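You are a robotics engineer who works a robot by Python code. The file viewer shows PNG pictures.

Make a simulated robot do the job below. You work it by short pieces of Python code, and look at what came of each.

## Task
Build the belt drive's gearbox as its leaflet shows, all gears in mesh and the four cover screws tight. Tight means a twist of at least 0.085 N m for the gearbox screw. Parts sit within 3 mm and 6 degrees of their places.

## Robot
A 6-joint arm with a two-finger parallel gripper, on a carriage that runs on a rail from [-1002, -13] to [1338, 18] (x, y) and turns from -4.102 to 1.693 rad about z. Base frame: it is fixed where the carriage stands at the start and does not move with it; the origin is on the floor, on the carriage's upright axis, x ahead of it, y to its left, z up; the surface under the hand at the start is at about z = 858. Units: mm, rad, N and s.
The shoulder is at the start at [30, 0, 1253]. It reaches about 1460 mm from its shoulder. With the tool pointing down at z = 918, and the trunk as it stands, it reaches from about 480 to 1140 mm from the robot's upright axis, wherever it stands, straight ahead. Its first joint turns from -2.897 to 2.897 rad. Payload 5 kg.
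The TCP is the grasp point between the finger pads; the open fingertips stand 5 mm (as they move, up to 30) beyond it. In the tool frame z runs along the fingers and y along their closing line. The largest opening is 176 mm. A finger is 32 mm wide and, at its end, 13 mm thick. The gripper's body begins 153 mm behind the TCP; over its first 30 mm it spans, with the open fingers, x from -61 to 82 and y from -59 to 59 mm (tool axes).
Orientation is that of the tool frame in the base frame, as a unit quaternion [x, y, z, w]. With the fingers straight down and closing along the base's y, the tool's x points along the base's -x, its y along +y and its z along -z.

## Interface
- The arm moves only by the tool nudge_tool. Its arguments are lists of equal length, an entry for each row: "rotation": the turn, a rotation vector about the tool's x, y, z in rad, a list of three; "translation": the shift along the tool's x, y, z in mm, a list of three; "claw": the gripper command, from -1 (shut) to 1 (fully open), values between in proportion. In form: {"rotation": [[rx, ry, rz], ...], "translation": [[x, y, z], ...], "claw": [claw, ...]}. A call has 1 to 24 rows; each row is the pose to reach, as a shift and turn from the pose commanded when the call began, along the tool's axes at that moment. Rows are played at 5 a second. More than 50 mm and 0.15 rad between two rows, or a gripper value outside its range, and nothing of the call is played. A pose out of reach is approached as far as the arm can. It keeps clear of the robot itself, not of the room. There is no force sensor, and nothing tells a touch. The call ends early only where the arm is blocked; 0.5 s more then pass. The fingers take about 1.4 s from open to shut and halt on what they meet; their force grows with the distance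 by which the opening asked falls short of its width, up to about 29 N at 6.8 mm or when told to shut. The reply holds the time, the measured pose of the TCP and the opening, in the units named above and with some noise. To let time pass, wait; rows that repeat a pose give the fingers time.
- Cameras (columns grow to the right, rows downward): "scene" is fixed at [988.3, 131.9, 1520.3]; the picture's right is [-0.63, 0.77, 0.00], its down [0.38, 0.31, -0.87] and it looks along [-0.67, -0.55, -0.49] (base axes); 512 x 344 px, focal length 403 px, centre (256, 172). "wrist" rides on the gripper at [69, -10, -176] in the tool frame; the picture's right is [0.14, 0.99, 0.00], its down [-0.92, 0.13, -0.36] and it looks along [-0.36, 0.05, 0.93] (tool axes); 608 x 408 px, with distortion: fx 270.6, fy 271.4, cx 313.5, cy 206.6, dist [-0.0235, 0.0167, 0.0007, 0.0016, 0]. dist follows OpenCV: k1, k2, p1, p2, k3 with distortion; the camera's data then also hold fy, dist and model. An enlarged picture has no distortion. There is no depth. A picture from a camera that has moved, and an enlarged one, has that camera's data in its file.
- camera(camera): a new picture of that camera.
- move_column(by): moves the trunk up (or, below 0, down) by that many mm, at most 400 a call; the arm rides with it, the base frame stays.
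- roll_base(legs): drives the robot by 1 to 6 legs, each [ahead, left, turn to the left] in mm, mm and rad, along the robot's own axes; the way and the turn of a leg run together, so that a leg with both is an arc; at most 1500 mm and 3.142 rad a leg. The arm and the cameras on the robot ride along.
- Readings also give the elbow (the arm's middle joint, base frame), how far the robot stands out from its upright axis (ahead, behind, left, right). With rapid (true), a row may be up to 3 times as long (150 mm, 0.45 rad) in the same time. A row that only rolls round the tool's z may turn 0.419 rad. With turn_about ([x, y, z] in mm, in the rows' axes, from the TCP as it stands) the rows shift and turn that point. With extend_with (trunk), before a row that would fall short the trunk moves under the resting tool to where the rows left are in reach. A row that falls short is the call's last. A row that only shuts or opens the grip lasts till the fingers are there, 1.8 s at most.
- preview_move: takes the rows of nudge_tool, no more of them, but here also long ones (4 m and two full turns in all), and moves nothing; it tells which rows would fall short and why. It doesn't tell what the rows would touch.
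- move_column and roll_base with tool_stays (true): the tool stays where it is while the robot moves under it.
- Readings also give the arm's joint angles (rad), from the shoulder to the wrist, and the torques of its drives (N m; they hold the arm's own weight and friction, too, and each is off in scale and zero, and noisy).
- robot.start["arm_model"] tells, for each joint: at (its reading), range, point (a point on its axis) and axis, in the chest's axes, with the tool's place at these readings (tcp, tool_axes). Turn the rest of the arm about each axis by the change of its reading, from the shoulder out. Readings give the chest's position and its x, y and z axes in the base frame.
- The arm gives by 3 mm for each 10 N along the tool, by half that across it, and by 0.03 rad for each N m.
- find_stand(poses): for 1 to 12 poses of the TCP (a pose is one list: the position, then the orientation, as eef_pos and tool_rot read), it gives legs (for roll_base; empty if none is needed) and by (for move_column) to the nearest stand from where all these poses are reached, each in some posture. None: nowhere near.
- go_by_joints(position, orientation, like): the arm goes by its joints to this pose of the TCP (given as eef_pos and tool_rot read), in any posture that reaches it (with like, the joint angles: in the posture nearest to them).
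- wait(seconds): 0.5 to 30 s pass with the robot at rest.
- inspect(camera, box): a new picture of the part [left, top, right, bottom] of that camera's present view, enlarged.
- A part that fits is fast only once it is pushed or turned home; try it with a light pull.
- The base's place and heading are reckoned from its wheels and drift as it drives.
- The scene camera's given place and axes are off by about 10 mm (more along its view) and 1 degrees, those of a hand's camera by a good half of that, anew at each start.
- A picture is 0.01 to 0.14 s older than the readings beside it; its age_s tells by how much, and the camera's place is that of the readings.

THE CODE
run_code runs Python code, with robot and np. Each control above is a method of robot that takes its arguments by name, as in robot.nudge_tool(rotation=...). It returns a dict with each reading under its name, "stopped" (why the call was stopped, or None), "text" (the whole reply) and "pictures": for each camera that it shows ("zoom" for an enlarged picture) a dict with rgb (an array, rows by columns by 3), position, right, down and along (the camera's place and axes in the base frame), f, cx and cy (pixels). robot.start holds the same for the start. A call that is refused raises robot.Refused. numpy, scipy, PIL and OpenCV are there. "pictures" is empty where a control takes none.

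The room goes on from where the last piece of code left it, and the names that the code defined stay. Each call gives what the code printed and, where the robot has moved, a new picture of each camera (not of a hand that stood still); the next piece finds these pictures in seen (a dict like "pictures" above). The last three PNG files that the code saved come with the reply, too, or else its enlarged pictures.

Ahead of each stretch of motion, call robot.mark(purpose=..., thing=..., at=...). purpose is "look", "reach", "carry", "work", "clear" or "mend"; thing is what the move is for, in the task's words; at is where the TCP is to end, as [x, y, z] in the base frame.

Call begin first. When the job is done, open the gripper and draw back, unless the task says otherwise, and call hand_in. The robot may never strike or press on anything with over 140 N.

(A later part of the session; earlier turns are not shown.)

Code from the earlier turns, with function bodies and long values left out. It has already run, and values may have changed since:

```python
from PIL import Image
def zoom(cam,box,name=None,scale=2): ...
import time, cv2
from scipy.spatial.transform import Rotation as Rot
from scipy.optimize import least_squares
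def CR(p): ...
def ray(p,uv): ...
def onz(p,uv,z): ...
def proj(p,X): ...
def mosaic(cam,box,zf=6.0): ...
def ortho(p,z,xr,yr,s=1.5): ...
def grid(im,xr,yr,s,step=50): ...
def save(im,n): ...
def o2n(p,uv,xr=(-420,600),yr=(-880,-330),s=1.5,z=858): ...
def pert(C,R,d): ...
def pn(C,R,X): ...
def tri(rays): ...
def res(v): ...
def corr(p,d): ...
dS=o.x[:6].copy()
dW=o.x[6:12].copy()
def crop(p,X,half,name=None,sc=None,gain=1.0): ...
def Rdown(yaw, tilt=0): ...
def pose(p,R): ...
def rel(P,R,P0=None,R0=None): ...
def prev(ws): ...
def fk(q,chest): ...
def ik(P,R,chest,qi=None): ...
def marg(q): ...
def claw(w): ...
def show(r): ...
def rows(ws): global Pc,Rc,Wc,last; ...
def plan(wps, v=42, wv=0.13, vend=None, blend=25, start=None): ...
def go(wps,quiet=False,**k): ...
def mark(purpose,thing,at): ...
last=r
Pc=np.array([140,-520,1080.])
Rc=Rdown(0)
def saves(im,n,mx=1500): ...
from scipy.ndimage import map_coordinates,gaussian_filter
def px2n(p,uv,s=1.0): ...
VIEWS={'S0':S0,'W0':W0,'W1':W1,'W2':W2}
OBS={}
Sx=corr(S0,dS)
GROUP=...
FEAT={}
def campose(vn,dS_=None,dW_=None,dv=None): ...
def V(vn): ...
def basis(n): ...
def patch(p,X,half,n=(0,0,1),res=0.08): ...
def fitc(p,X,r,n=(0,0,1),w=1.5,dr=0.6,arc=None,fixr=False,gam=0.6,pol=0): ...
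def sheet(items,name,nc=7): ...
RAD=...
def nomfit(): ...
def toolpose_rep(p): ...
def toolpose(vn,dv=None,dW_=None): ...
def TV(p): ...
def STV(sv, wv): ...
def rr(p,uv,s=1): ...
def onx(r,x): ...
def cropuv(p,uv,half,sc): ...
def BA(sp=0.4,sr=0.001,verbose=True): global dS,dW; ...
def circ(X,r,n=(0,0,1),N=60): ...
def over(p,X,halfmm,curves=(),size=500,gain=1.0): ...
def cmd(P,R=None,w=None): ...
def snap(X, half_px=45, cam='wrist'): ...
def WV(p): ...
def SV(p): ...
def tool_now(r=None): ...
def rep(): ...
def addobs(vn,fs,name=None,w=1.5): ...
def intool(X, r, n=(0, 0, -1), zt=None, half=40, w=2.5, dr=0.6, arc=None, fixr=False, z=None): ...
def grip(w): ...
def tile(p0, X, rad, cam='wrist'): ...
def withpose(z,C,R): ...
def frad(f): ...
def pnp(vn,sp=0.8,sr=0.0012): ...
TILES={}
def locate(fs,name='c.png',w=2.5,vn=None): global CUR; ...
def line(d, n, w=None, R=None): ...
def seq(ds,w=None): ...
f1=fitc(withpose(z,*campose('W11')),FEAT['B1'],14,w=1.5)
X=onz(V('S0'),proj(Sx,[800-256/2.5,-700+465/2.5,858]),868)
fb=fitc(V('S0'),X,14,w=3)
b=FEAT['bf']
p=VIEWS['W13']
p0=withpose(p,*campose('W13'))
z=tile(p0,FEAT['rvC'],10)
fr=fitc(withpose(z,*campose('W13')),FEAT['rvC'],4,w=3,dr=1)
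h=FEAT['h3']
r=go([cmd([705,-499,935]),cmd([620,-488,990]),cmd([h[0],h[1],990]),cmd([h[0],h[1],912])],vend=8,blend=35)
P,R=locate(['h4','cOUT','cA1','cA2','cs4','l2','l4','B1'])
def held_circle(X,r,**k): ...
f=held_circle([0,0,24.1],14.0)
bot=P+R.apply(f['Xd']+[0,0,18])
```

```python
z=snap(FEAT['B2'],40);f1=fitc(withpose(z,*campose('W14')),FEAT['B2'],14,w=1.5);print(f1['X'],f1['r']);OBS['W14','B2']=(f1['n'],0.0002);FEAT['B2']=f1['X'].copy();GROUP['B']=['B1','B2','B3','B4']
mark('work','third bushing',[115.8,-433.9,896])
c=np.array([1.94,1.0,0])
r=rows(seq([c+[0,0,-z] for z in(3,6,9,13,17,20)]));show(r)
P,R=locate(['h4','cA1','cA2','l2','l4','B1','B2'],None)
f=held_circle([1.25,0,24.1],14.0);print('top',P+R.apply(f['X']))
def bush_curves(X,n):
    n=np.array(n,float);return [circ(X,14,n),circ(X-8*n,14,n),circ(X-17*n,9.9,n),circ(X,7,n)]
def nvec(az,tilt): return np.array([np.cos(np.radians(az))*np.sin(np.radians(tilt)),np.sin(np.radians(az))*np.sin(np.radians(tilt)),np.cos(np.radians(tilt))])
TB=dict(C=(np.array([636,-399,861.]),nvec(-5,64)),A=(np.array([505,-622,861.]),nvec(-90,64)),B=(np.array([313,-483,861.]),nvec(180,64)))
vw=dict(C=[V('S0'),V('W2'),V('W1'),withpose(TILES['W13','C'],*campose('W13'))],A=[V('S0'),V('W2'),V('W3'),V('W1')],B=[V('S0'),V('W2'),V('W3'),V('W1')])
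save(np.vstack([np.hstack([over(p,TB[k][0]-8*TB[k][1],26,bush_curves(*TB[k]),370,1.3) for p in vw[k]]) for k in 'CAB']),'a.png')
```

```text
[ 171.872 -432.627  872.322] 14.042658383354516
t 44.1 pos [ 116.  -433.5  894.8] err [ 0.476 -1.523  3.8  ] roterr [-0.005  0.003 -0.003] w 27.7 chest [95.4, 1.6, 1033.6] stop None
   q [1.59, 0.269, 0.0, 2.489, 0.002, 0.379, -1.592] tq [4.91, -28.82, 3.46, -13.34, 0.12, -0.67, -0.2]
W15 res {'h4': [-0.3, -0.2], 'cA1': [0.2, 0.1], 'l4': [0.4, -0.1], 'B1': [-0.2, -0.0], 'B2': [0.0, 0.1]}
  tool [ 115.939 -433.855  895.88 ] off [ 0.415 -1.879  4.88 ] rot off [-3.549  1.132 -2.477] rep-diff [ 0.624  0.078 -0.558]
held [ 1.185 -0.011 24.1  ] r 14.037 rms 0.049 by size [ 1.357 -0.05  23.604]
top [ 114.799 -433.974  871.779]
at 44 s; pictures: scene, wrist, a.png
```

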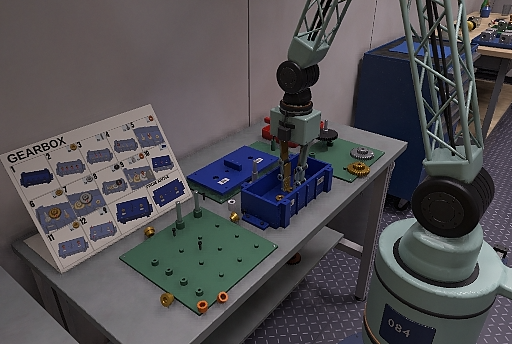

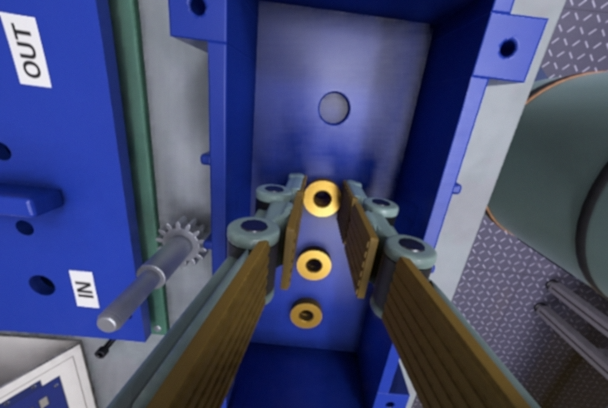

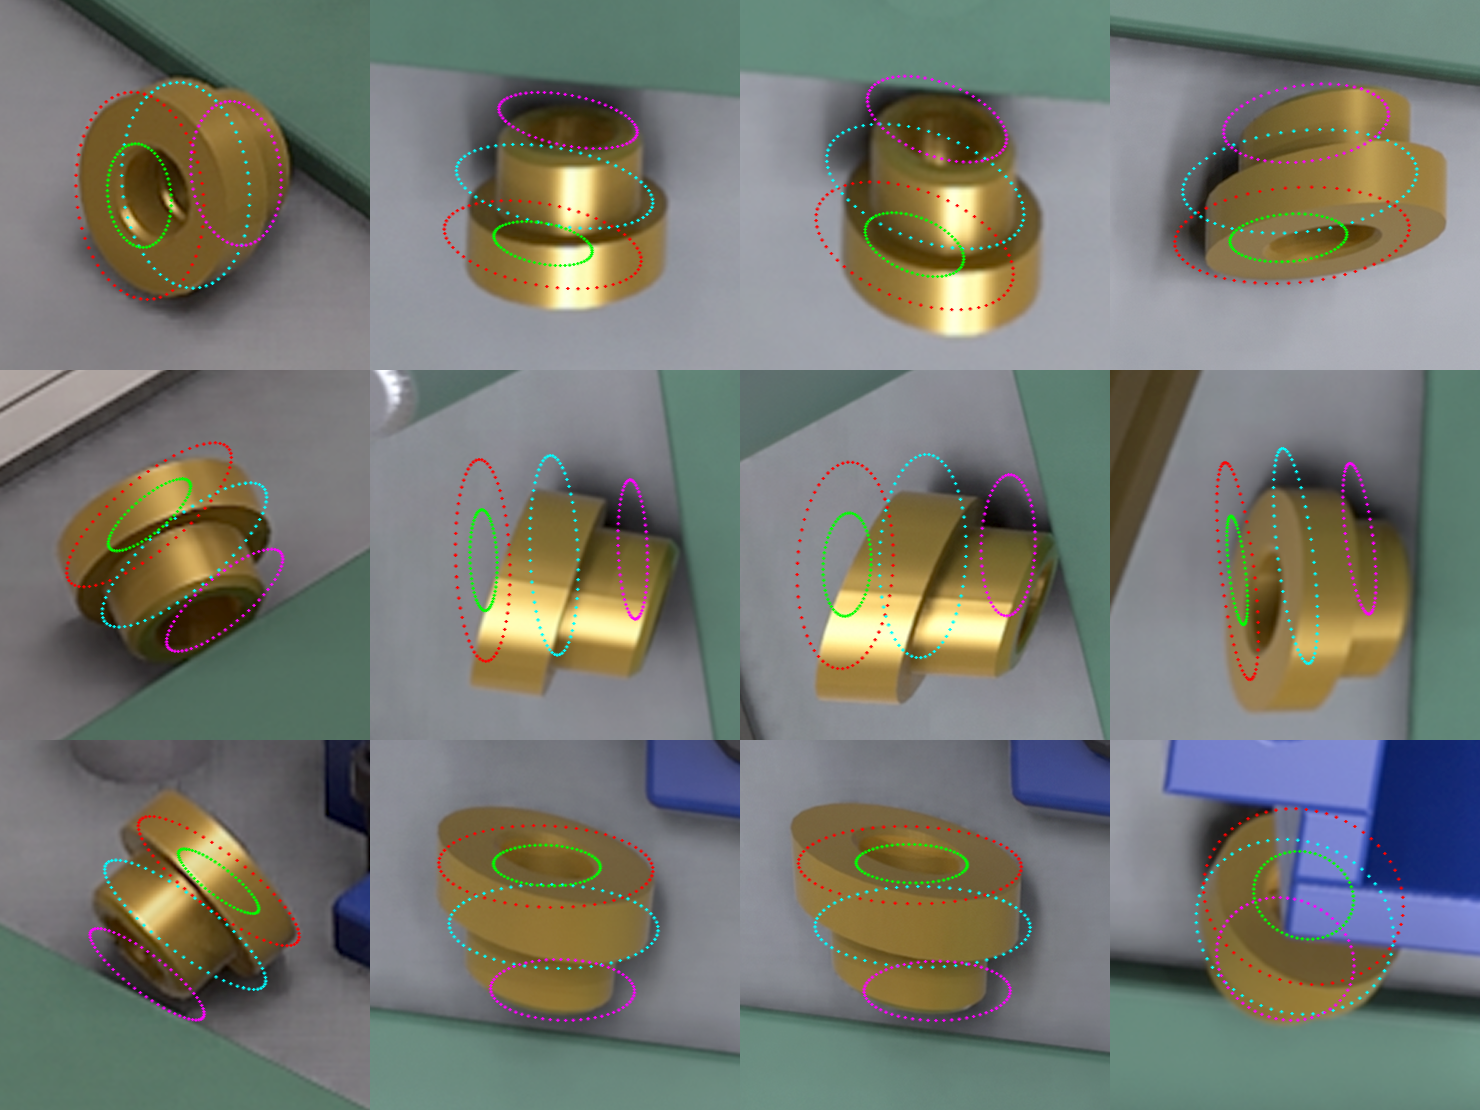

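```python
from scipy.spatial import ConvexHull
def sdf_hull(pts,Q):
    e=ConvexHull(pts).equations;return (Q@e[:,:2].T+e[:,2]).max(1)
def mask_contour(p,X,halfmm,kind='brass'):
    half=int(halfmm*p['f']/((np.asarray(X)-p['position'])@p['along']));u,v=proj(p,X).astype(int)
    im=np.array(Image.fromarray(p['rgb']).crop((u-half,v-half,u+half,v+half))).astype(np.float32)
    im=cv2.resize(im,None,fx=2,fy=2,interpolation=cv2.INTER_CUBIC)
    r,g,b=im[...,0],im[...,1],im[...,2]
    if kind=='brass': m=((r-b)/(r+b+20)>0.13)&(r>g*0.85)
    else: m=((r-g)/(r+g+20)>0.12)&(r>b)
    m=cv2.morphologyEx(m.astype(np.uint8),cv2.MORPH_CLOSE,np.ones((5,5),np.uint8))
    cs=cv2.findContours(m,cv2.RETR_EXTERNAL,cv2.CHAIN_APPROX_NONE)[0];c=max(cs,key=cv2.contourArea)[:,0].astype(float)
    c=c[np.linspace(0,len(c)-1,120).astype(int)]
    return (c+0.5)/2+[u-half,v-half]
def bush_hulls(X,n): return [np.vstack([circ(X,14,n,48),circ(X-8*n,14,n,48)]),np.vstack([circ(X-8*n,9.85,n,48),circ(X-17*n,9.85,n,48),circ(X-18*n,8.9,n,48)])]
def fit_sil(ps,X,az,tilt,hulls,ctr,half=24,kind='brass'):
    cs=[mask_contour(p,ctr,half,kind) for p in ps]
    def f(v):
        H=hulls(v[:3],nvec(v[3],v[4]));out=[]
        for p,c in zip(ps,cs):
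            pix=np.linalg.norm(ctr-p['position'])/p['f']
            out.append(np.min([sdf_hull(proj(p,h),c) for h in H],0)*pix)
        return np.concatenate(out)
    o=least_squares(f,np.r_[X,az,tilt],loss='soft_l1',f_scale=0.15,diff_step=None,x_scale=[1,1,1,4,4]);print(o.x,'med',np.median(np.abs(o.fun)));return o.x
TBF={}
for k,az in(('C',0),('A',-95),('B',185)):
    ps=vw[k] if k!='B' else vw[k][:3]
    TBF[k]=fit_sil(ps,TB[k][0],az,66,bush_hulls,TB[k][0]-8*TB[k][1]);TB[k]=(TBF[k][:3],nvec(*TBF[k][3:]))
save(np.vstack([np.hstack([over(p,TB[k][0]-8*TB[k][1],26,bush_curves(*TB[k]),370,1.3) for p in vw[k]]) for k in 'CAB']),'a.png')
```

```text
[ 636.079 -395.677  863.386    5.011   66.266] med 0.242742590575236
[ 507.051 -617.694  863.646 -109.898   66.692] med 0.2069536787867638
[ 311.674 -482.107  863.372  168.14    67.723] med 0.14325178622030227
at 44 s; pictures: a.png
```

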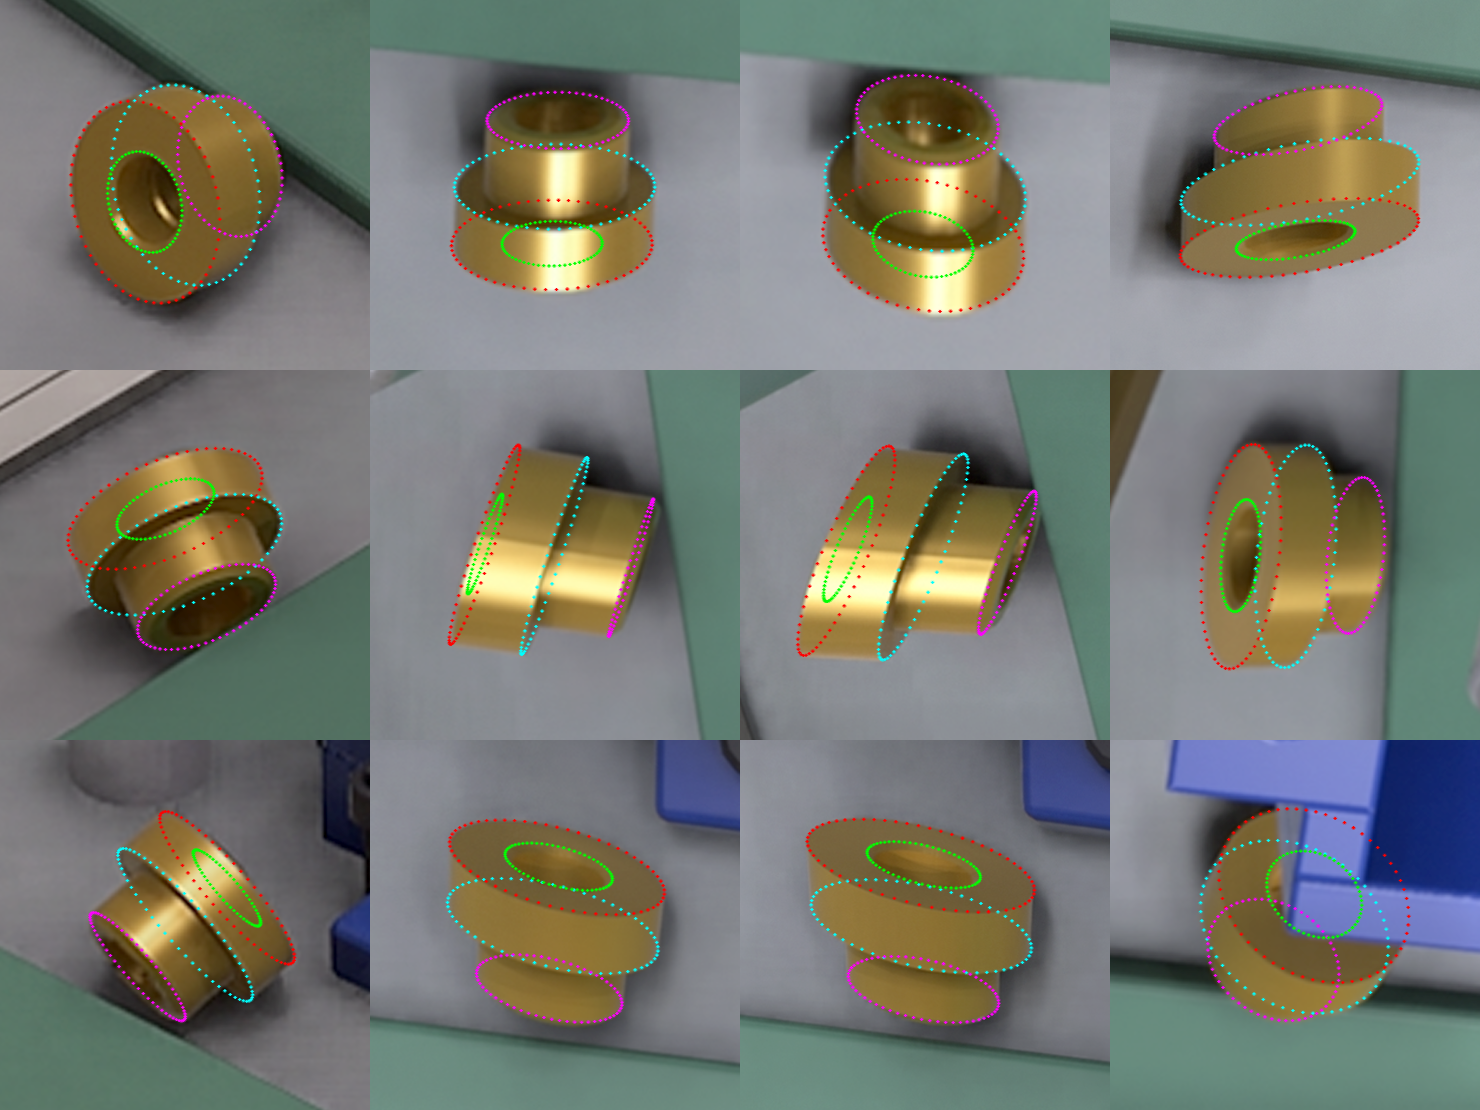

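```python
def undist(p):
    K=np.array([[p['f'],0,p['cx']-.5],[0,p['fy'],p['cy']-.5],[0,0,1]]);q=dict(p);q['rgb']=cv2.undistort(p['rgb'],K,np.array(p['dist']));return q
xr=(600,1100);yr=(-800,-200)
save(np.hstack([grid(ortho(undist(V('W13')),848,xr,yr,1),xr,yr,1,100),grid(ortho(V('W2'),848,xr,yr,1),xr,yr,1,100),grid(ortho(V('S0'),848,xr,yr,1),xr,yr,1,100)]),'a.png')
save(cv2.resize(VIEWS['W13']['rgb'][200:],None,fx=2.4,fy=2.4,interpolation=cv2.INTER_CUBIC),'b.png')
CH=np.array([95.2,1.3,1033.7])
X,n=TB['C']
for tl in(40,50,58,66):
    R=Rdown(5,tl);P=X-6.5*n-R.apply([-4,0,30.3]);q,c=ik(P,R,CH,last['joint angles']);print(tl,R.apply([0,0,1]),P,q,c,marg(q).min(),fk(q,CH)[2][5])
print(onz(V('W1'),(1132,212),864),onz(V('W1'),(1505,262),864),onz(V('W1'),(1140,141),926.5),onz(V('W1'),(1652,213),926.5),onz(V('W1'),(955,1281),926.5),onz(V('W1'),(1113,93),926.5),onz(V('W1'),(1698,175),926.5),onz(V('W1'),(922,1302),926.5))
```

```text
40 [-0.64  -0.056 -0.766] [ 646.501 -394.766  886.552] [ 0.475  0.77   0.     1.66  -0.359  1.344 -0.365] 6.635537302195974e-26 0.6635290118363728 [ 859.727 -376.084 1141.65 ]
50 [-0.763 -0.067 -0.643] [ 650.713 -394.398  883.311] [ 0.447  0.861  0.     1.566 -0.401  1.518 -0.341] 4.166666629274284e-25 0.48926030818728594 [ 904.828 -372.138 1097.364]
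58 [-0.845 -0.074 -0.53 ] [ 653.638 -394.142  880.219] [ 0.429  0.935  0.     1.495 -0.434  1.651 -0.33 ] 1.4230214207393812e-24 0.35588430627451917 [ 934.957 -369.502 1056.688]
66 [-0.91  -0.08  -0.407] [ 656.106 -393.926  876.749] [ 0.416  1.008  0.     1.431 -0.467  1.779 -0.324] 6.434834610196843e-26 0.22825176150035764 [ 959.154 -367.385 1012.198]
[  -2.605 -479.454  864.   ] [  -4.163 -384.097  864.   ] [  -2.427 -489.599  926.5  ] [  -3.797 -381.323  926.5  ] [ 269.888 -484.962  926.5  ] [  -9.866 -496.731  926.5  ] [ -11.596 -374.255  926.5  ] [ 277.842 -493.053  926.5  ]
at 44 s; pictures: a.png, b.png
```

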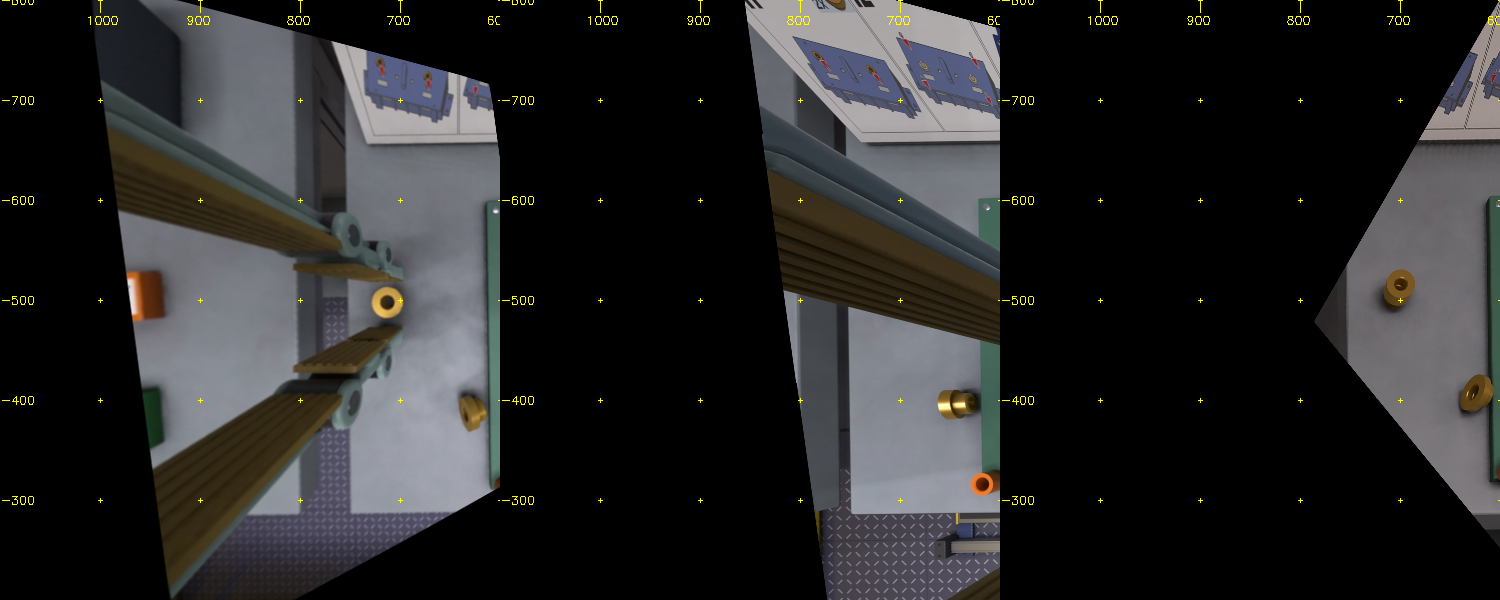

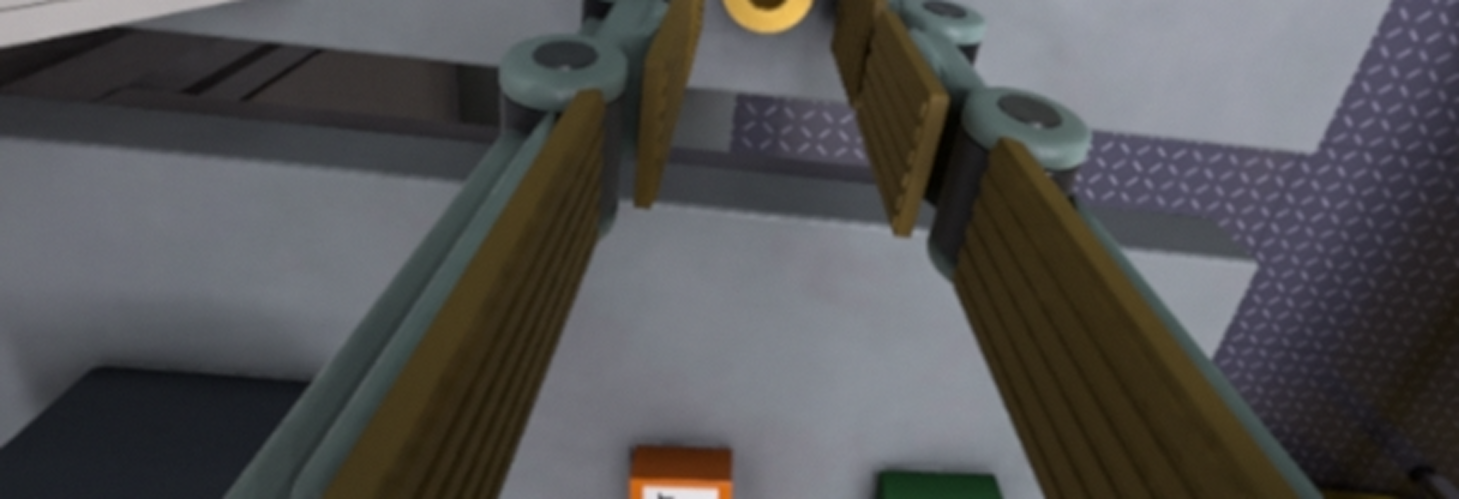

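```python
mark('clear','third bushing',[115,-434,985])
r=rows(seq([[0,0,2.5]],w=44))
r=grip(44) if r['grip_width']<36 else r
OFF=np.array([1.5,-0.8,1.0]);ROFF=Rot.from_rotvec([0.001,0.004,-0.0007])
X,n=TB['C'];Rg=Rdown(5,50);Pg=X-6.5*n-Rg.apply([-4,0,30.3]);Ppre=Pg-Rg.apply([0,0,22])
mark('reach','fourth bushing',Pg)
r=go([cmd([115,-434,985],Rdown(0)),cmd([330,-420,985],Rdown(1,8)),cmd(Pg-Rg.apply([0,0,70])+[-20,0,35],Rg),cmd(Ppre,Rg)],vend=8,blend=30)
P,R=locate(['k1','k2','k3','k4','osp1','l3','l1'])
z=tile(withpose(VIEWS[CUR[2]],*campose(CUR[2])),X,22);zc=withpose(z,*campose(CUR[2]))
save(over(zc,X,30,bush_curves(X,n)),'b.png')
```

```text
t 49.5 pos [ 668.6 -391.4  898.4] err [2.598 0.729 1.948] roterr [ 0.004  0.001 -0.001] w 43.4 chest [95.4, 1.4, 1033.5] stop None
   q [0.435, 0.862, 0.0, 1.518, -0.389, 1.564, -0.353] tq [5.27, -69.17, 3.28, -18.47, -0.76, 2.44, 0.0]
W16 res {'k1': [-0.2, -0.3], 'k2': [0.0, -0.2], 'k3': [-0.1, 0.0], 'k4': [0.1, 0.2], 'osp1': [-0.0, 0.2]}
  tool [ 669.059 -391.309  897.266] off [3.057 0.82  0.814] rot off [ 1.823  0.801 -2.172] rep-diff [-1.159  1.305 -0.185]
at 49 s; pictures: scene, wrist, c.png, b.png
```

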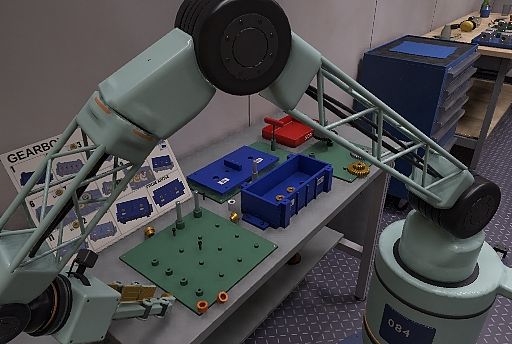

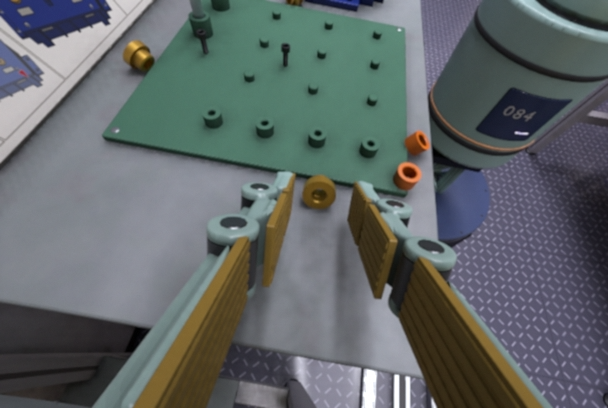

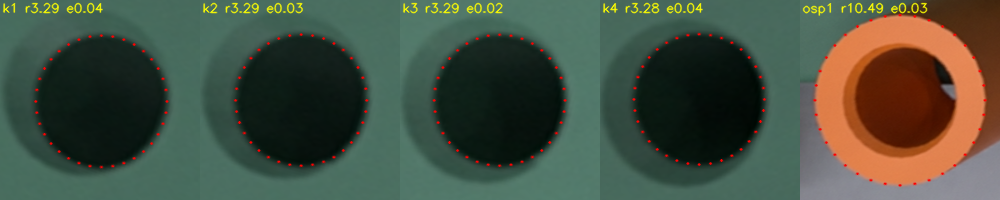

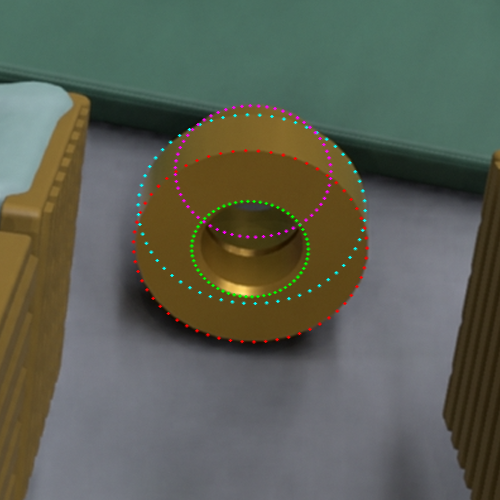

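```python
TILES['W16','osp2']=tile(withpose(VIEWS['W16'],*campose('W16')),[553,-308,860],22)
TILES['W16','A']=tile(withpose(VIEWS['W16'],*campose('W16')),TB['A'][0],25)
OFF=P-Pc
mark('reach','fourth bushing',Pg)
r=go([cmd(Pg,Rg)],v=12,vend=5)
P,R=locate(['k1','k2','k3','k4','osp1'],None);print('want',Pg)
Xt=R.inv().apply(X-P);nt=R.inv().apply(n);print(Xt,nt)
z=snap(X,40);save(over(TV(z),Xt,30,bush_curves(Xt,nt)),'b.png')
```

```text
t 50.5 pos [ 648.6 -395.3  881.6] err [ 0.945 -0.082 -0.897] roterr [ 0.004  0.001 -0.006] w 43.4 chest [95.4, 1.4, 1033.5] stop None
   q [0.449, 0.859, 0.0, 1.569, -0.4, 1.513, -0.342] tq [5.29, -68.17, 2.47, -18.23, -0.83, 2.38, -0.03]
W17 res {'k1': [-0.3, -0.2], 'k2': [0.1, -0.2], 'k3': [0.2, -0.1], 'k4': [0.4, 0.4], 'osp1': [-0.2, 0.1]}
  tool [ 649.842 -394.782  882.078] off [ 2.187  0.436 -0.419] rot off [ 2.063 -0.91  -2.731] rep-diff [-1.675  0.761  0.761]
want [ 650.713 -394.398  883.311]
[-5.342  0.268 22.605] [-0.285  0.002 -0.959]
at 50 s; pictures: scene, wrist, b.png
```

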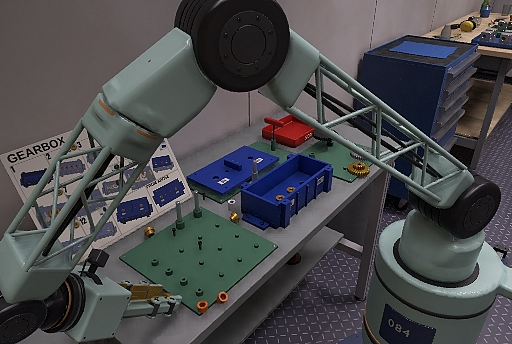

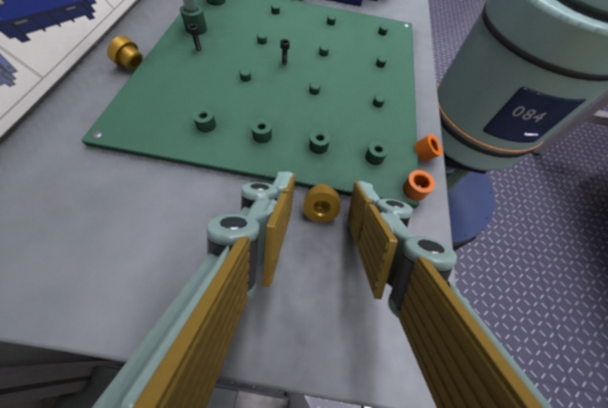

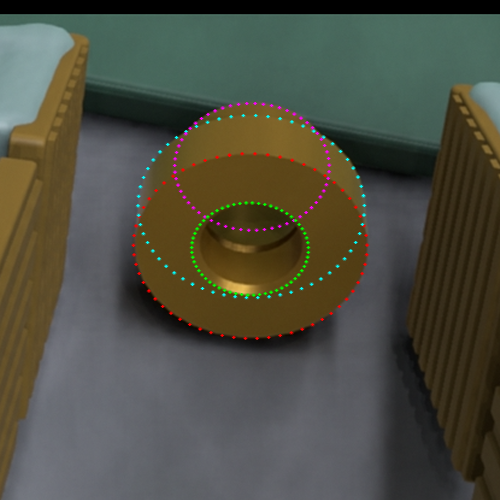

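```python
d=-Rc.apply([0,0,2.0])
r=rows([(Pc+d,Rc,37),(Pc+d,Rc,0)]);print(r['grip_width'])
Xt=Xt+[0,-0.27,2.0]
Ri=Rdown(0,-16.5);print(Ri.apply(nt))
h=FEAT['h4'];Ph=h+[0,0,18+7]-Ri.apply(Xt);print(Ph,ik(Ph,Ri,CH))
OFF=np.array([0.6,-1.2,1.3])
mark('carry','fourth bushing',Ph)
r=go([(Pc+[4,0,45],Rc),cmd([560,-405,990],Rdown(3,35)),cmd([Ph[0]+10,Ph[1],995],Ri),cmd(Ph+[0,0,40]),cmd(Ph)],vend=8,blend=35)
FEAT['B3']=FEAT['h3']+[0,0,8.2];RAD['B3']=14.0
P,R=locate(['cA1','cA2','cIN','cs3','l1','l2','l3','l4','B1','B2'])
z=snap(P+R.apply(Xt),45);save(over(TV(z),Xt,30,bush_curves(Xt,nt)),'b.png')
```

```text
28.0
[0.001 0.002 1.   ]
[  39.87  -434.711  911.192] (array([ 1.962,  0.302,  0.   ,  2.414,  0.488,  0.594, -2.392]), np.float64(8.173184871392537e-26))
t 56.2 pos [  39.2 -433.1  909.5] err [-0.07   0.411 -0.392] roterr [-0.003  0.003 -0.001] w 28.0 chest [95.3, 1.1, 1033.4] stop None
   q [1.965, 0.3, 0.0, 2.423, 0.499, 0.588, -2.409] tq [4.46, -37.74, 2.59, -14.75, 0.53, 0.74, -0.07]
W18 res {'cA2': [0.1, -0.1], 'cIN': [-0.3, 0.3], 'cs3': [0.2, -0.1], 'l2': [-0.2, -0.1], 'l4': [0.3, 0.2], 'B1': [-0.2, -1.8], 'B2': [-0.0, 0.8]}
  tool [  38.07  -432.214  910.249] off [-1.2    1.297  0.356] rot off [-3.666  0.615 -1.385] rep-diff [-0.056  0.615 -0.482]
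at 56 s; pictures: scene, wrist, c.png, b.png
```

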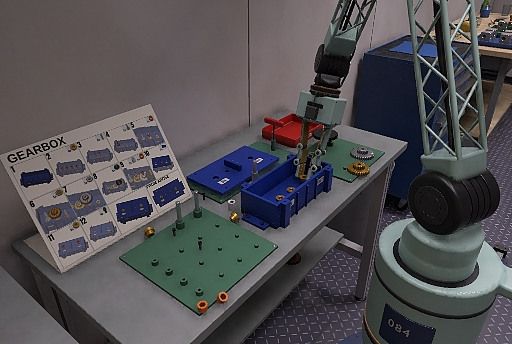

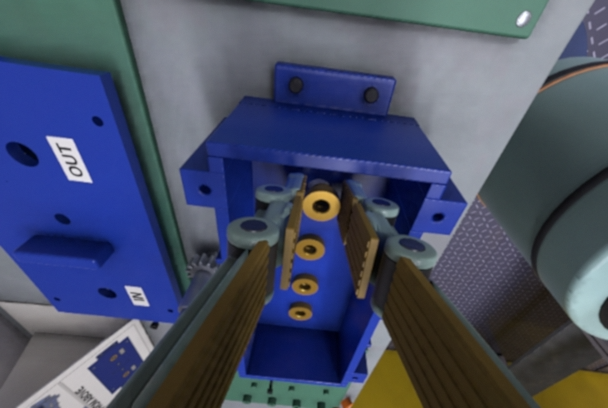

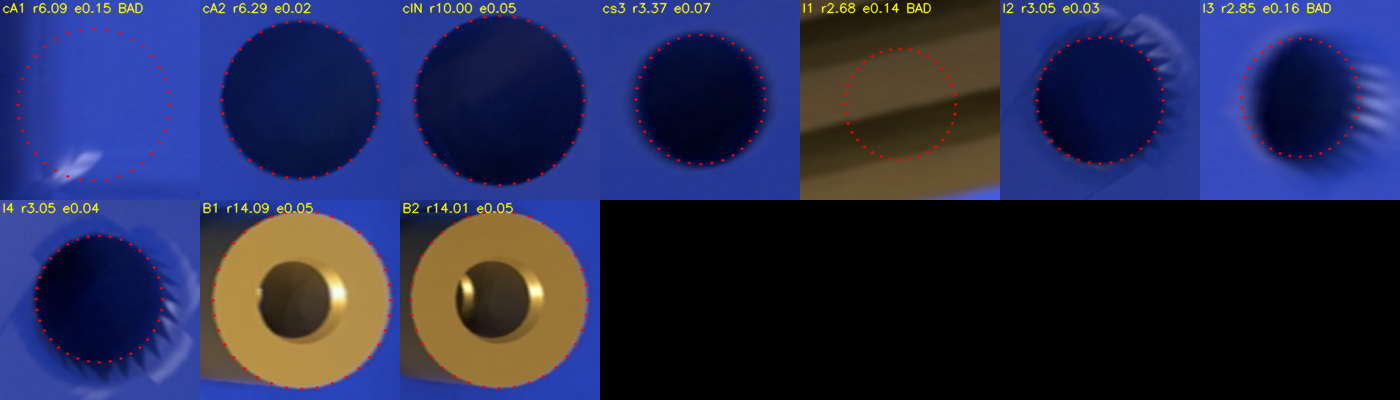

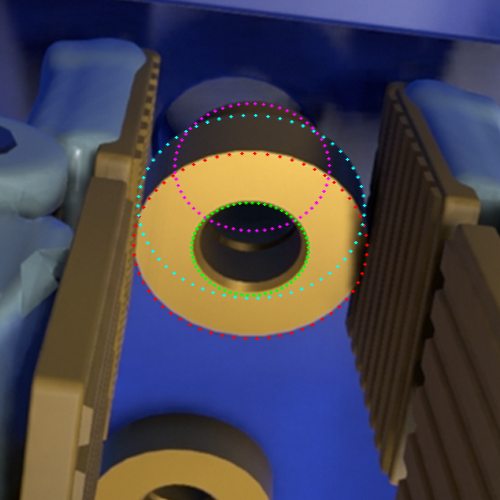

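```python
def fit_tilt(p,X,r,n,axis=(0,1,0),rng=np.arange(-4,4.1,1),arc=None):
    out=[]
    for a in rng:
        n2=Rot.from_rotvec(np.radians(a)*np.array(axis,float)).apply(n);f=fitc(p,X,r,n=n2,w=1.2,dr=0.3,arc=arc);out.append((f['rms'],a,n2,f))
    print([(o[1],round(o[0],3)) for o in out]);return min(out,key=lambda o:o[0])
_,a,n2,f=fit_tilt(TV(z),Xt,14,nt,arc=[(20,160),(200,340)]);C=TV(z)['position'];Xd=C+(f['X']-C)*14.02/f['r'];print(a,f['X'],f['r'],Xd)
z3=snap(FEAT['B3'],40);f1=fitc(withpose(z3,*campose('W18')),FEAT['B3'],14,w=1.5,arc=[(130,50)]);print(f1['X'],f1['r'],f1['rms'])
bot=P+R.apply(f['X']-18*n2);print(bot,h-bot,R.apply(n2))
```

```text
[(np.float64(-4.0), np.float64(0.115)), (np.float64(-3.0), np.float64(0.115)), (np.float64(-2.0), np.float64(0.108)), (np.float64(-1.0), np.float64(0.076)), (np.float64(0.0), np.float64(0.051)), (np.float64(1.0), np.float64(0.08)), (np.float64(2.0), np.float64(0.092)), (np.float64(3.0), np.float64(0.106)), (np.float64(4.0), np.float64(0.111))]
0.0 [-4.934  0.004 24.484] 13.985787493953673 [-5.108  0.04  24.943]
[ 114.377 -434.141  872.321] 14.050671784621374 0.037728011047750074
[  49.874 -432.447  870.215] [ 2.106 -2.267 -6.097] [-0.002  0.007  1.   ]
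at 56 s; pictures: 433_zoom.png
```

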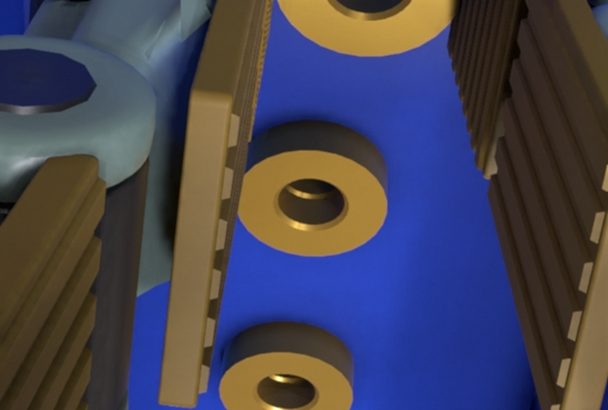

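```python
OBS['W18','B3']=(f1['n'],0.0003);FEAT['B3']=f1['X'].copy()
mark('work','fourth bushing',[40.2,-434.5,898.5])
c=np.array([2.1,-2.2,0])
r=rows(seq([c+[0,0,-z] for z in(1,4,7,10,11.6)]));show(r)
P,R=locate(['cA2','cIN','cs3','l2','l4','B2','B3'],None)
f=intool(f['X'],14,n=nt,w=1.5);print(f['X'],f['r'],'top',P+R.apply(f['X']),h,'corner',P+R.apply([16,0,30.3]))
save(over(TV(f['z']),f['X'],30,bush_curves(f['X'],nt)),'b.png')
```

```text
t 57.4 pos [  41.6 -433.8  900.8] err [0.23  1.911 2.508] roterr [-0.001  0.001 -0.001] w 28.0 chest [95.4, 1.7, 1033.6] stop None
   q [1.958, 0.318, 0.0, 2.423, 0.513, 0.572, -2.417] tq [4.36, -32.51, 2.29, -15.96, 0.96, -0.88, 0.13]
W19 res {'cA2': [0.5, 0.1], 'cIN': [-0.4, 0.1], 'cs3': [-0.1, -0.4], 'l2': [-0.2, -0.0], 'l4': [0.3, -0.2], 'B2': [0.0, 0.4], 'B3': [-0.2, -0.1]}
  tool [  40.671 -435.07   902.525] off [-0.699  0.641  4.233] rot off [-1.602 -0.219 -0.85 ] rep-diff [-0.199  0.327  0.218]
[-4.953 -0.001 24.49 ] 13.967606059863703 top [  52.469 -435.131  880.501] [  51.98  -434.713  864.118] corner [  34.077 -435.157  868.901]
at 57 s; pictures: scene, wrist, b.png
```

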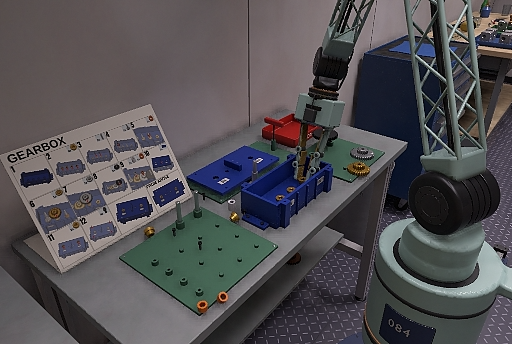

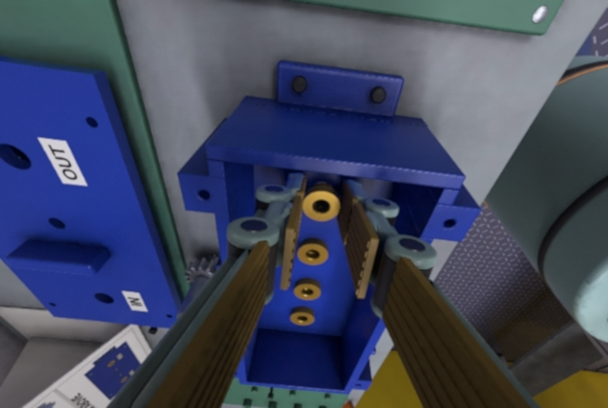

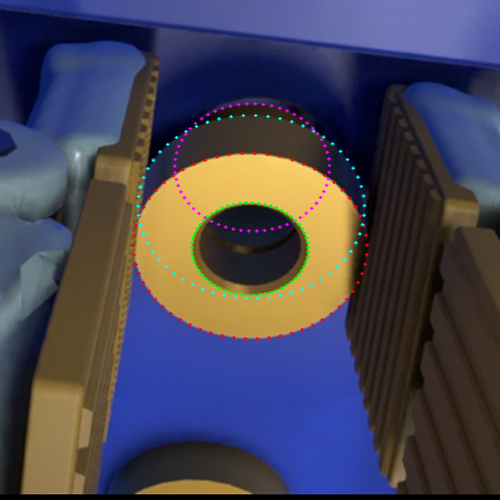

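```python
mark('work','fourth bushing',[40.2,-434.6,898.5])
c=np.array([-0.7,0.7,0])
r=rows(seq([c+[0,0,z] for z in(3,1.5,0,-0.5)]));show(r)
P,R=locate(['cA2','cIN','cs3','l2','l4','B2','B3'],None)
f=intool(f['X'],14,n=nt,w=1.5);print(f['X'],f['r'],'top',P+R.apply(f['X']),h,'corner',P+R.apply([16,0,30.3]))
save(over(TV(f['z']),f['X'],30,bush_curves(f['X'],nt)),'b.png')
```

```text
t 58.3 pos [  41.4 -433.5  900.5] err [0.73  1.511 2.708] roterr [-0.001  0.003 -0.001] w 28.0 chest [95.4, 1.5, 1033.5] stop None
   q [1.958, 0.318, 0.0, 2.423, 0.511, 0.571, -2.417] tq [3.95, -33.98, 2.95, -15.28, 0.91, -0.07, 0.04]
W20 res {'cA2': [0.4, 0.1], 'cIN': [-0.3, 0.1], 'cs3': [0.1, -0.3], 'l2': [-0.2, -0.2], 'l4': [0.2, -0.1], 'B2': [0.0, 0.4], 'B3': [-0.3, -0.1]}
  tool [  40.475 -434.826  902.27 ] off [-0.195  0.185  4.477] rot off [-1.75   0.898 -1.226] rep-diff [-0.212  0.24   0.2  ]
[-4.944 -0.004 24.487] 13.97680886290184 top [  52.238 -434.897  880.232] [  51.98  -434.713  864.118] corner [  33.844 -434.915  868.652]
at 58 s; pictures: scene, wrist, b.png
```

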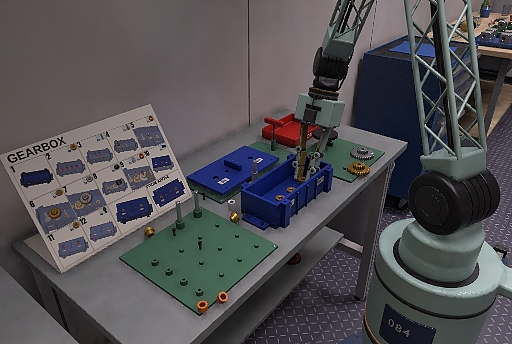

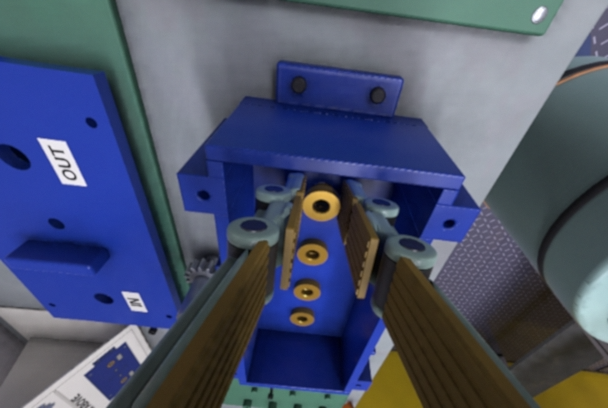

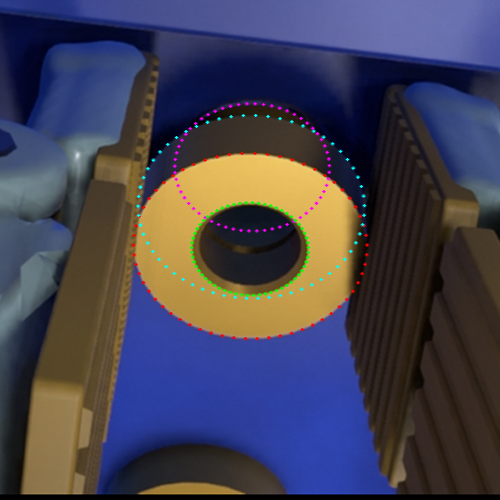

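```python
mark('work','fourth bushing',[40.2,-434.6,898.5])
r=rows(seq([[-0.5,0.4,0.5],[-0.9,0.7,0]]));show(r)
P,R=locate(['cA2','cIN','cs3','l2','l4','B2','B3'],None)
f=intool(f['X'],14,n=nt,w=1.5);print(f['X'],f['r'],'top',P+R.apply(f['X']),h,'corner',P+R.apply([16,0,30.3]))
save(over(TV(f['z']),f['X'],30,bush_curves(f['X'],nt)),'b.png')
```

```text
t 58.8 pos [  40.7 -434.   898.8] err [0.93  0.311 1.008] roterr [-0.001  0.003  0.001] w 28.0 chest [95.4, 1.4, 1033.4] stop None
   q [1.958, 0.321, 0.0, 2.424, 0.513, 0.569, -2.421] tq [5.26, -37.25, 3.1, -16.12, 0.69, 0.01, 0.11]
W21 res {'cA2': [0.2, 0.1], 'cIN': [-0.1, -0.1], 'cs3': [-0.1, -0.1], 'l2': [0.0, -0.2], 'l4': [0.2, -0.1], 'B2': [0.0, 0.3], 'B3': [-0.3, -0.1]}
  tool [  40.048 -434.835  900.099] off [ 0.279 -0.524  2.307] rot off [ 0.372  1.073 -0.072] rep-diff [ 0.168 -0.063  0.944]
[-4.949 -0.005 24.488] 13.970583768216427 top [  51.813 -434.846  878.059] [  51.98  -434.713  864.118] corner [  33.411 -434.86   866.483]
at 59 s; pictures: scene, wrist, b.png
```

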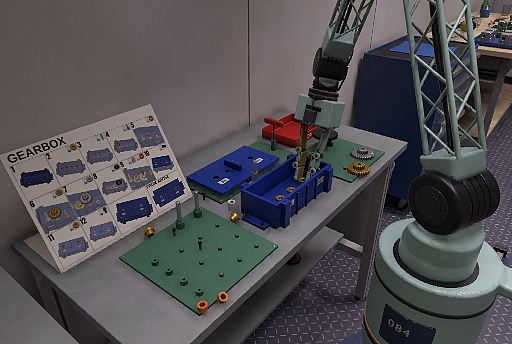

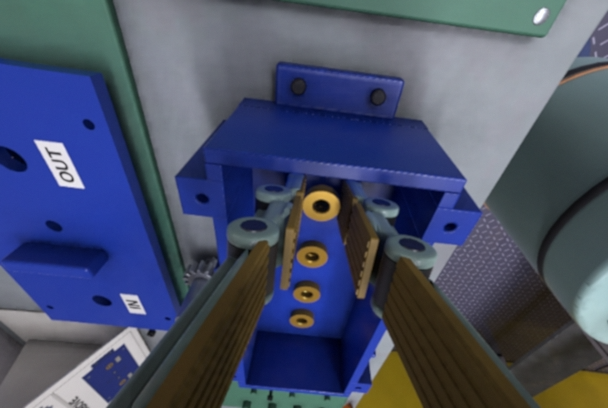

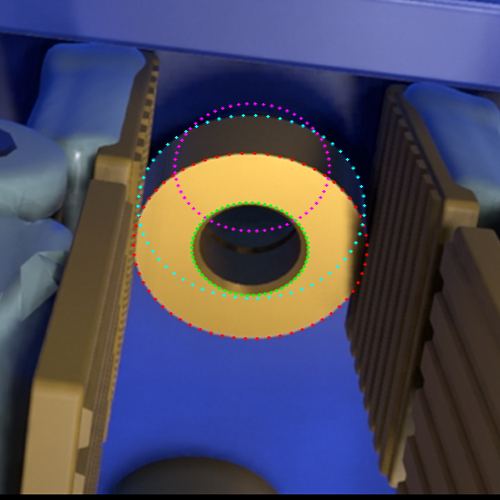

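```python
mark('work','fourth bushing',[40.2,-434.6,897.8])
r=rows(seq([[0,0,-2.3]]))
mark('clear','fourth bushing',[40.2,-434.6,897.8])
r=grip(38)
P,R=locate(['cA2','cIN','cs3','l2','l4','B2','B3'],None)
FEAT['B4']=FEAT['h4']+[0,0,8.2];RAD['B4']=14.0
z=snap(FEAT['B4'],45);zc=withpose(z,*campose(CUR[2]));f1=fitc(zc,FEAT['B4'],14,w=2.5);print(f1['X'],f1['r'],f1['rms'])
save(over(zc,FEAT['B4'],30,bush_curves(FEAT['B4'],[0,0,1])),'b.png')
```

```text
grip 37.5 t 59.8
W22 res {'cA2': [0.2, 0.2], 'cIN': [-0.1, 0.0], 'l2': [-0.3, -0.4], 'l4': [0.5, -0.0], 'B2': [-0.1, -0.1], 'B3': [-0.2, 0.2]}
  tool [  39.714 -435.305  899.366] off [-0.056 -0.994  3.874] rot off [-0.574  3.115 -2.386] rep-diff [ 0.653 -0.03  -1.525]
[  51.785 -434.813  872.318] 14.034425579228532 0.04769022880831389
at 60 s; pictures: scene, wrist, b.png
```

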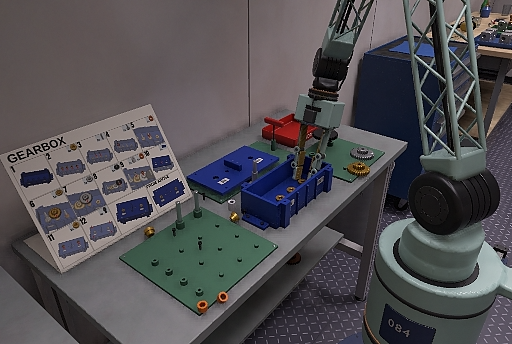

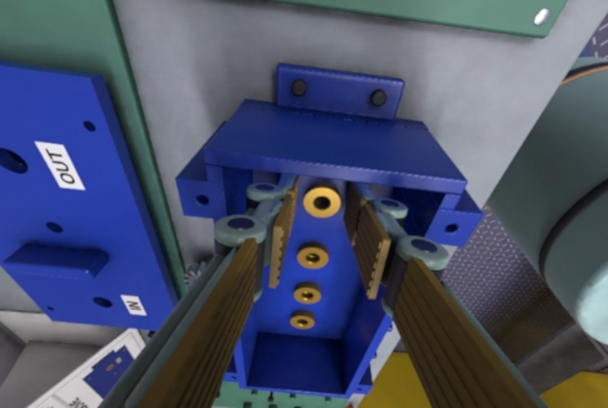

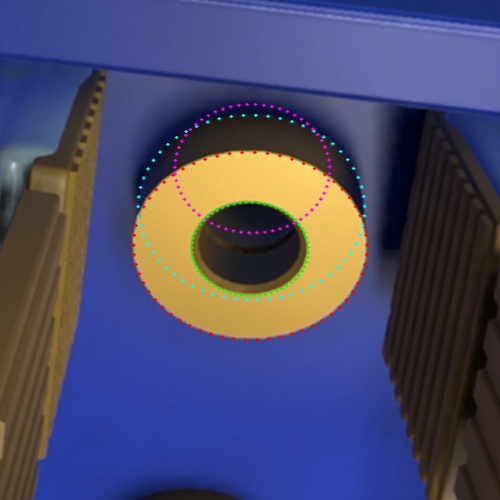

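```python
OBS['W22','B4']=(f1['n'],0.0002);FEAT['B4']=f1['X'].copy()
o=BA(sp=0.6,sr=0.001,verbose=False);print(o.cost,dS,dW)
for f in['B1','B2','B3','B4','h1','h2','h3','h4','l1','l2','l3','l4','tp']: print(f,FEAT[f])
def rod_edges(p,A,B,r,w=1.0,N=25):
    # edge points (pixels) of the two outlines of a rod from A to B
    A=np.array(A,float);B=np.array(B,float);d=(B-A)/np.linalg.norm(B-A);out=[]
    for sgn in(-1,1):
        Xs=A+(B-A)*np.linspace(0,1,N)[:,None];s=np.cross(d,Xs-p['position']);s/=np.linalg.norm(s,axis=1)[:,None]
        pix=np.linalg.norm(A-p['position'])/p['f'];t=np.arange(-w,w+1e-6,pix/4)
        prof=0
        for k in np.linspace(-0.5,0.5,5):
            uv=proj(p,(Xs+k*(B-A)/N)[:,None]+sgn*s[:,None]*(r+t)[None,:,None])-0.5
            prof=prof+(cv2.remap(p['rgb'],uv[...,0].astype(np.float32),uv[...,1].astype(np.float32),cv2.INTER_CUBIC)/255.)**0.6
        g=np.linalg.norm(gaussian_filter(prof,(0,2.5,0),order=(0,1,0),mode='nearest'),axis=-1);k=g.argmax(1)
        ok=(k>0)&(k<len(t)-1)
        out.append(proj(p,Xs+sgn*s*(r+t[k])[:,None])[ok])
    return np.vstack(out)
def fit_rod(ps,A,B,r,spans=None,ws=(1.5,0.6,0.35),fixr=False):
    # A and B keep their z; spans: per picture the (from,to) fraction used
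    v=np.r_[A[:2],B[:2],r];spans=spans or [(0,1)]*len(ps)
    AB=lambda v:(np.r_[v[:2],A[2]],np.r_[v[2:4],B[2]])
    for w in ws:
        a,b=AB(v);E=[rod_edges(p,a+(b-a)*s0,a+(b-a)*s1,v[4],w) for p,(s0,s1) in zip(ps,spans)]
        D=[np.c_[(e-[p['cx'],p['cy']])/p['f'],np.ones(len(e))]@CR(p)[1].T for p,e in zip(ps,E)]
        def f(v):
            a,b=AB(v);out=[]
            for p,d in zip(ps,D):
                n=np.cross(d,b-a);n/=np.linalg.norm(n,axis=1)[:,None];out.append(np.abs(n@(a-p['position']))-v[4])
            return np.r_[np.concatenate(out),(v[4]-r)*(100 if fixr else 0.3),(v[:4]-np.r_[A[:2],B[:2]])*0.02]
        o=least_squares(f,v,loss='cauchy',f_scale=0.08);v=o.x
    a,b=AB(v);print('rod',a,b,'r',round(v[4],2),'med',round(np.median(np.abs(o.fun)),3),'lean deg',np.degrees((b-a)[:2]/(b-a)[2]))
    return a,b,v[4]
def rod_curves(a,b,r): n=(b-a);return [circ(a,r,n),circ(b,r,n)]
ims=[]
RODS={}
for k in('ax1','ax2'):
    X=FEAT[k];ps=[V('S0'),V('W2'),V('W1')]
    a,b,r_=fit_rod(ps,np.r_[X[:2],880],np.r_[X[:2],934],6,spans=[(0,1),(0,1),(0.3,1)]);RODS[k]=(a,b);print(X)
    ims.append(np.hstack([over(p,(a+b)/2-[0,0,10],55,rod_curves(a,b,6)+[circ(np.r_[a[:2],856],11.3),circ(np.r_[a[:2],874],11.3)],480,1.3) for p in ps]))
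save(np.vstack(ims),'a.png')
```

```text
58.11498973198795 [ 6.589 -4.931 -4.432 -0.004  0.003 -0.001] [-5.704 -2.18  12.079  0.002 -0.005  0.005]
B1 [ 224.367 -432.421  872.642]
B2 [ 171.86  -432.443  872.628]
B3 [ 114.369 -433.954  872.635]
B4 [  51.734 -434.654  872.635]
h1 [ 224.391 -432.17   864.595]
h2 [ 171.904 -432.895  864.591]
h3 [ 114.377 -433.685  864.589]
h4 [  51.885 -434.521  864.588]
l1 [ 248.988 -497.863  926.854]
l2 [  19.048 -500.95   926.851]
l3 [ 247.046 -365.899  926.851]
l4 [  17.257 -368.99   926.847]
tp [15.669 22.864 30.15 ]
rod [ 374.904 -570.352  880.   ] [ 374.838 -569.903  934.   ] r 5.92 med 0.071 lean deg [-0.07   0.477]
[ 374.568 -569.997  938.207]
rod [ 439.847 -569.3    880.   ] [ 439.971 -569.387  934.   ] r 5.94 med 0.032 lean deg [ 0.132 -0.092]
[ 439.766 -569.056  937.694]
at 60 s; pictures: a.png
```

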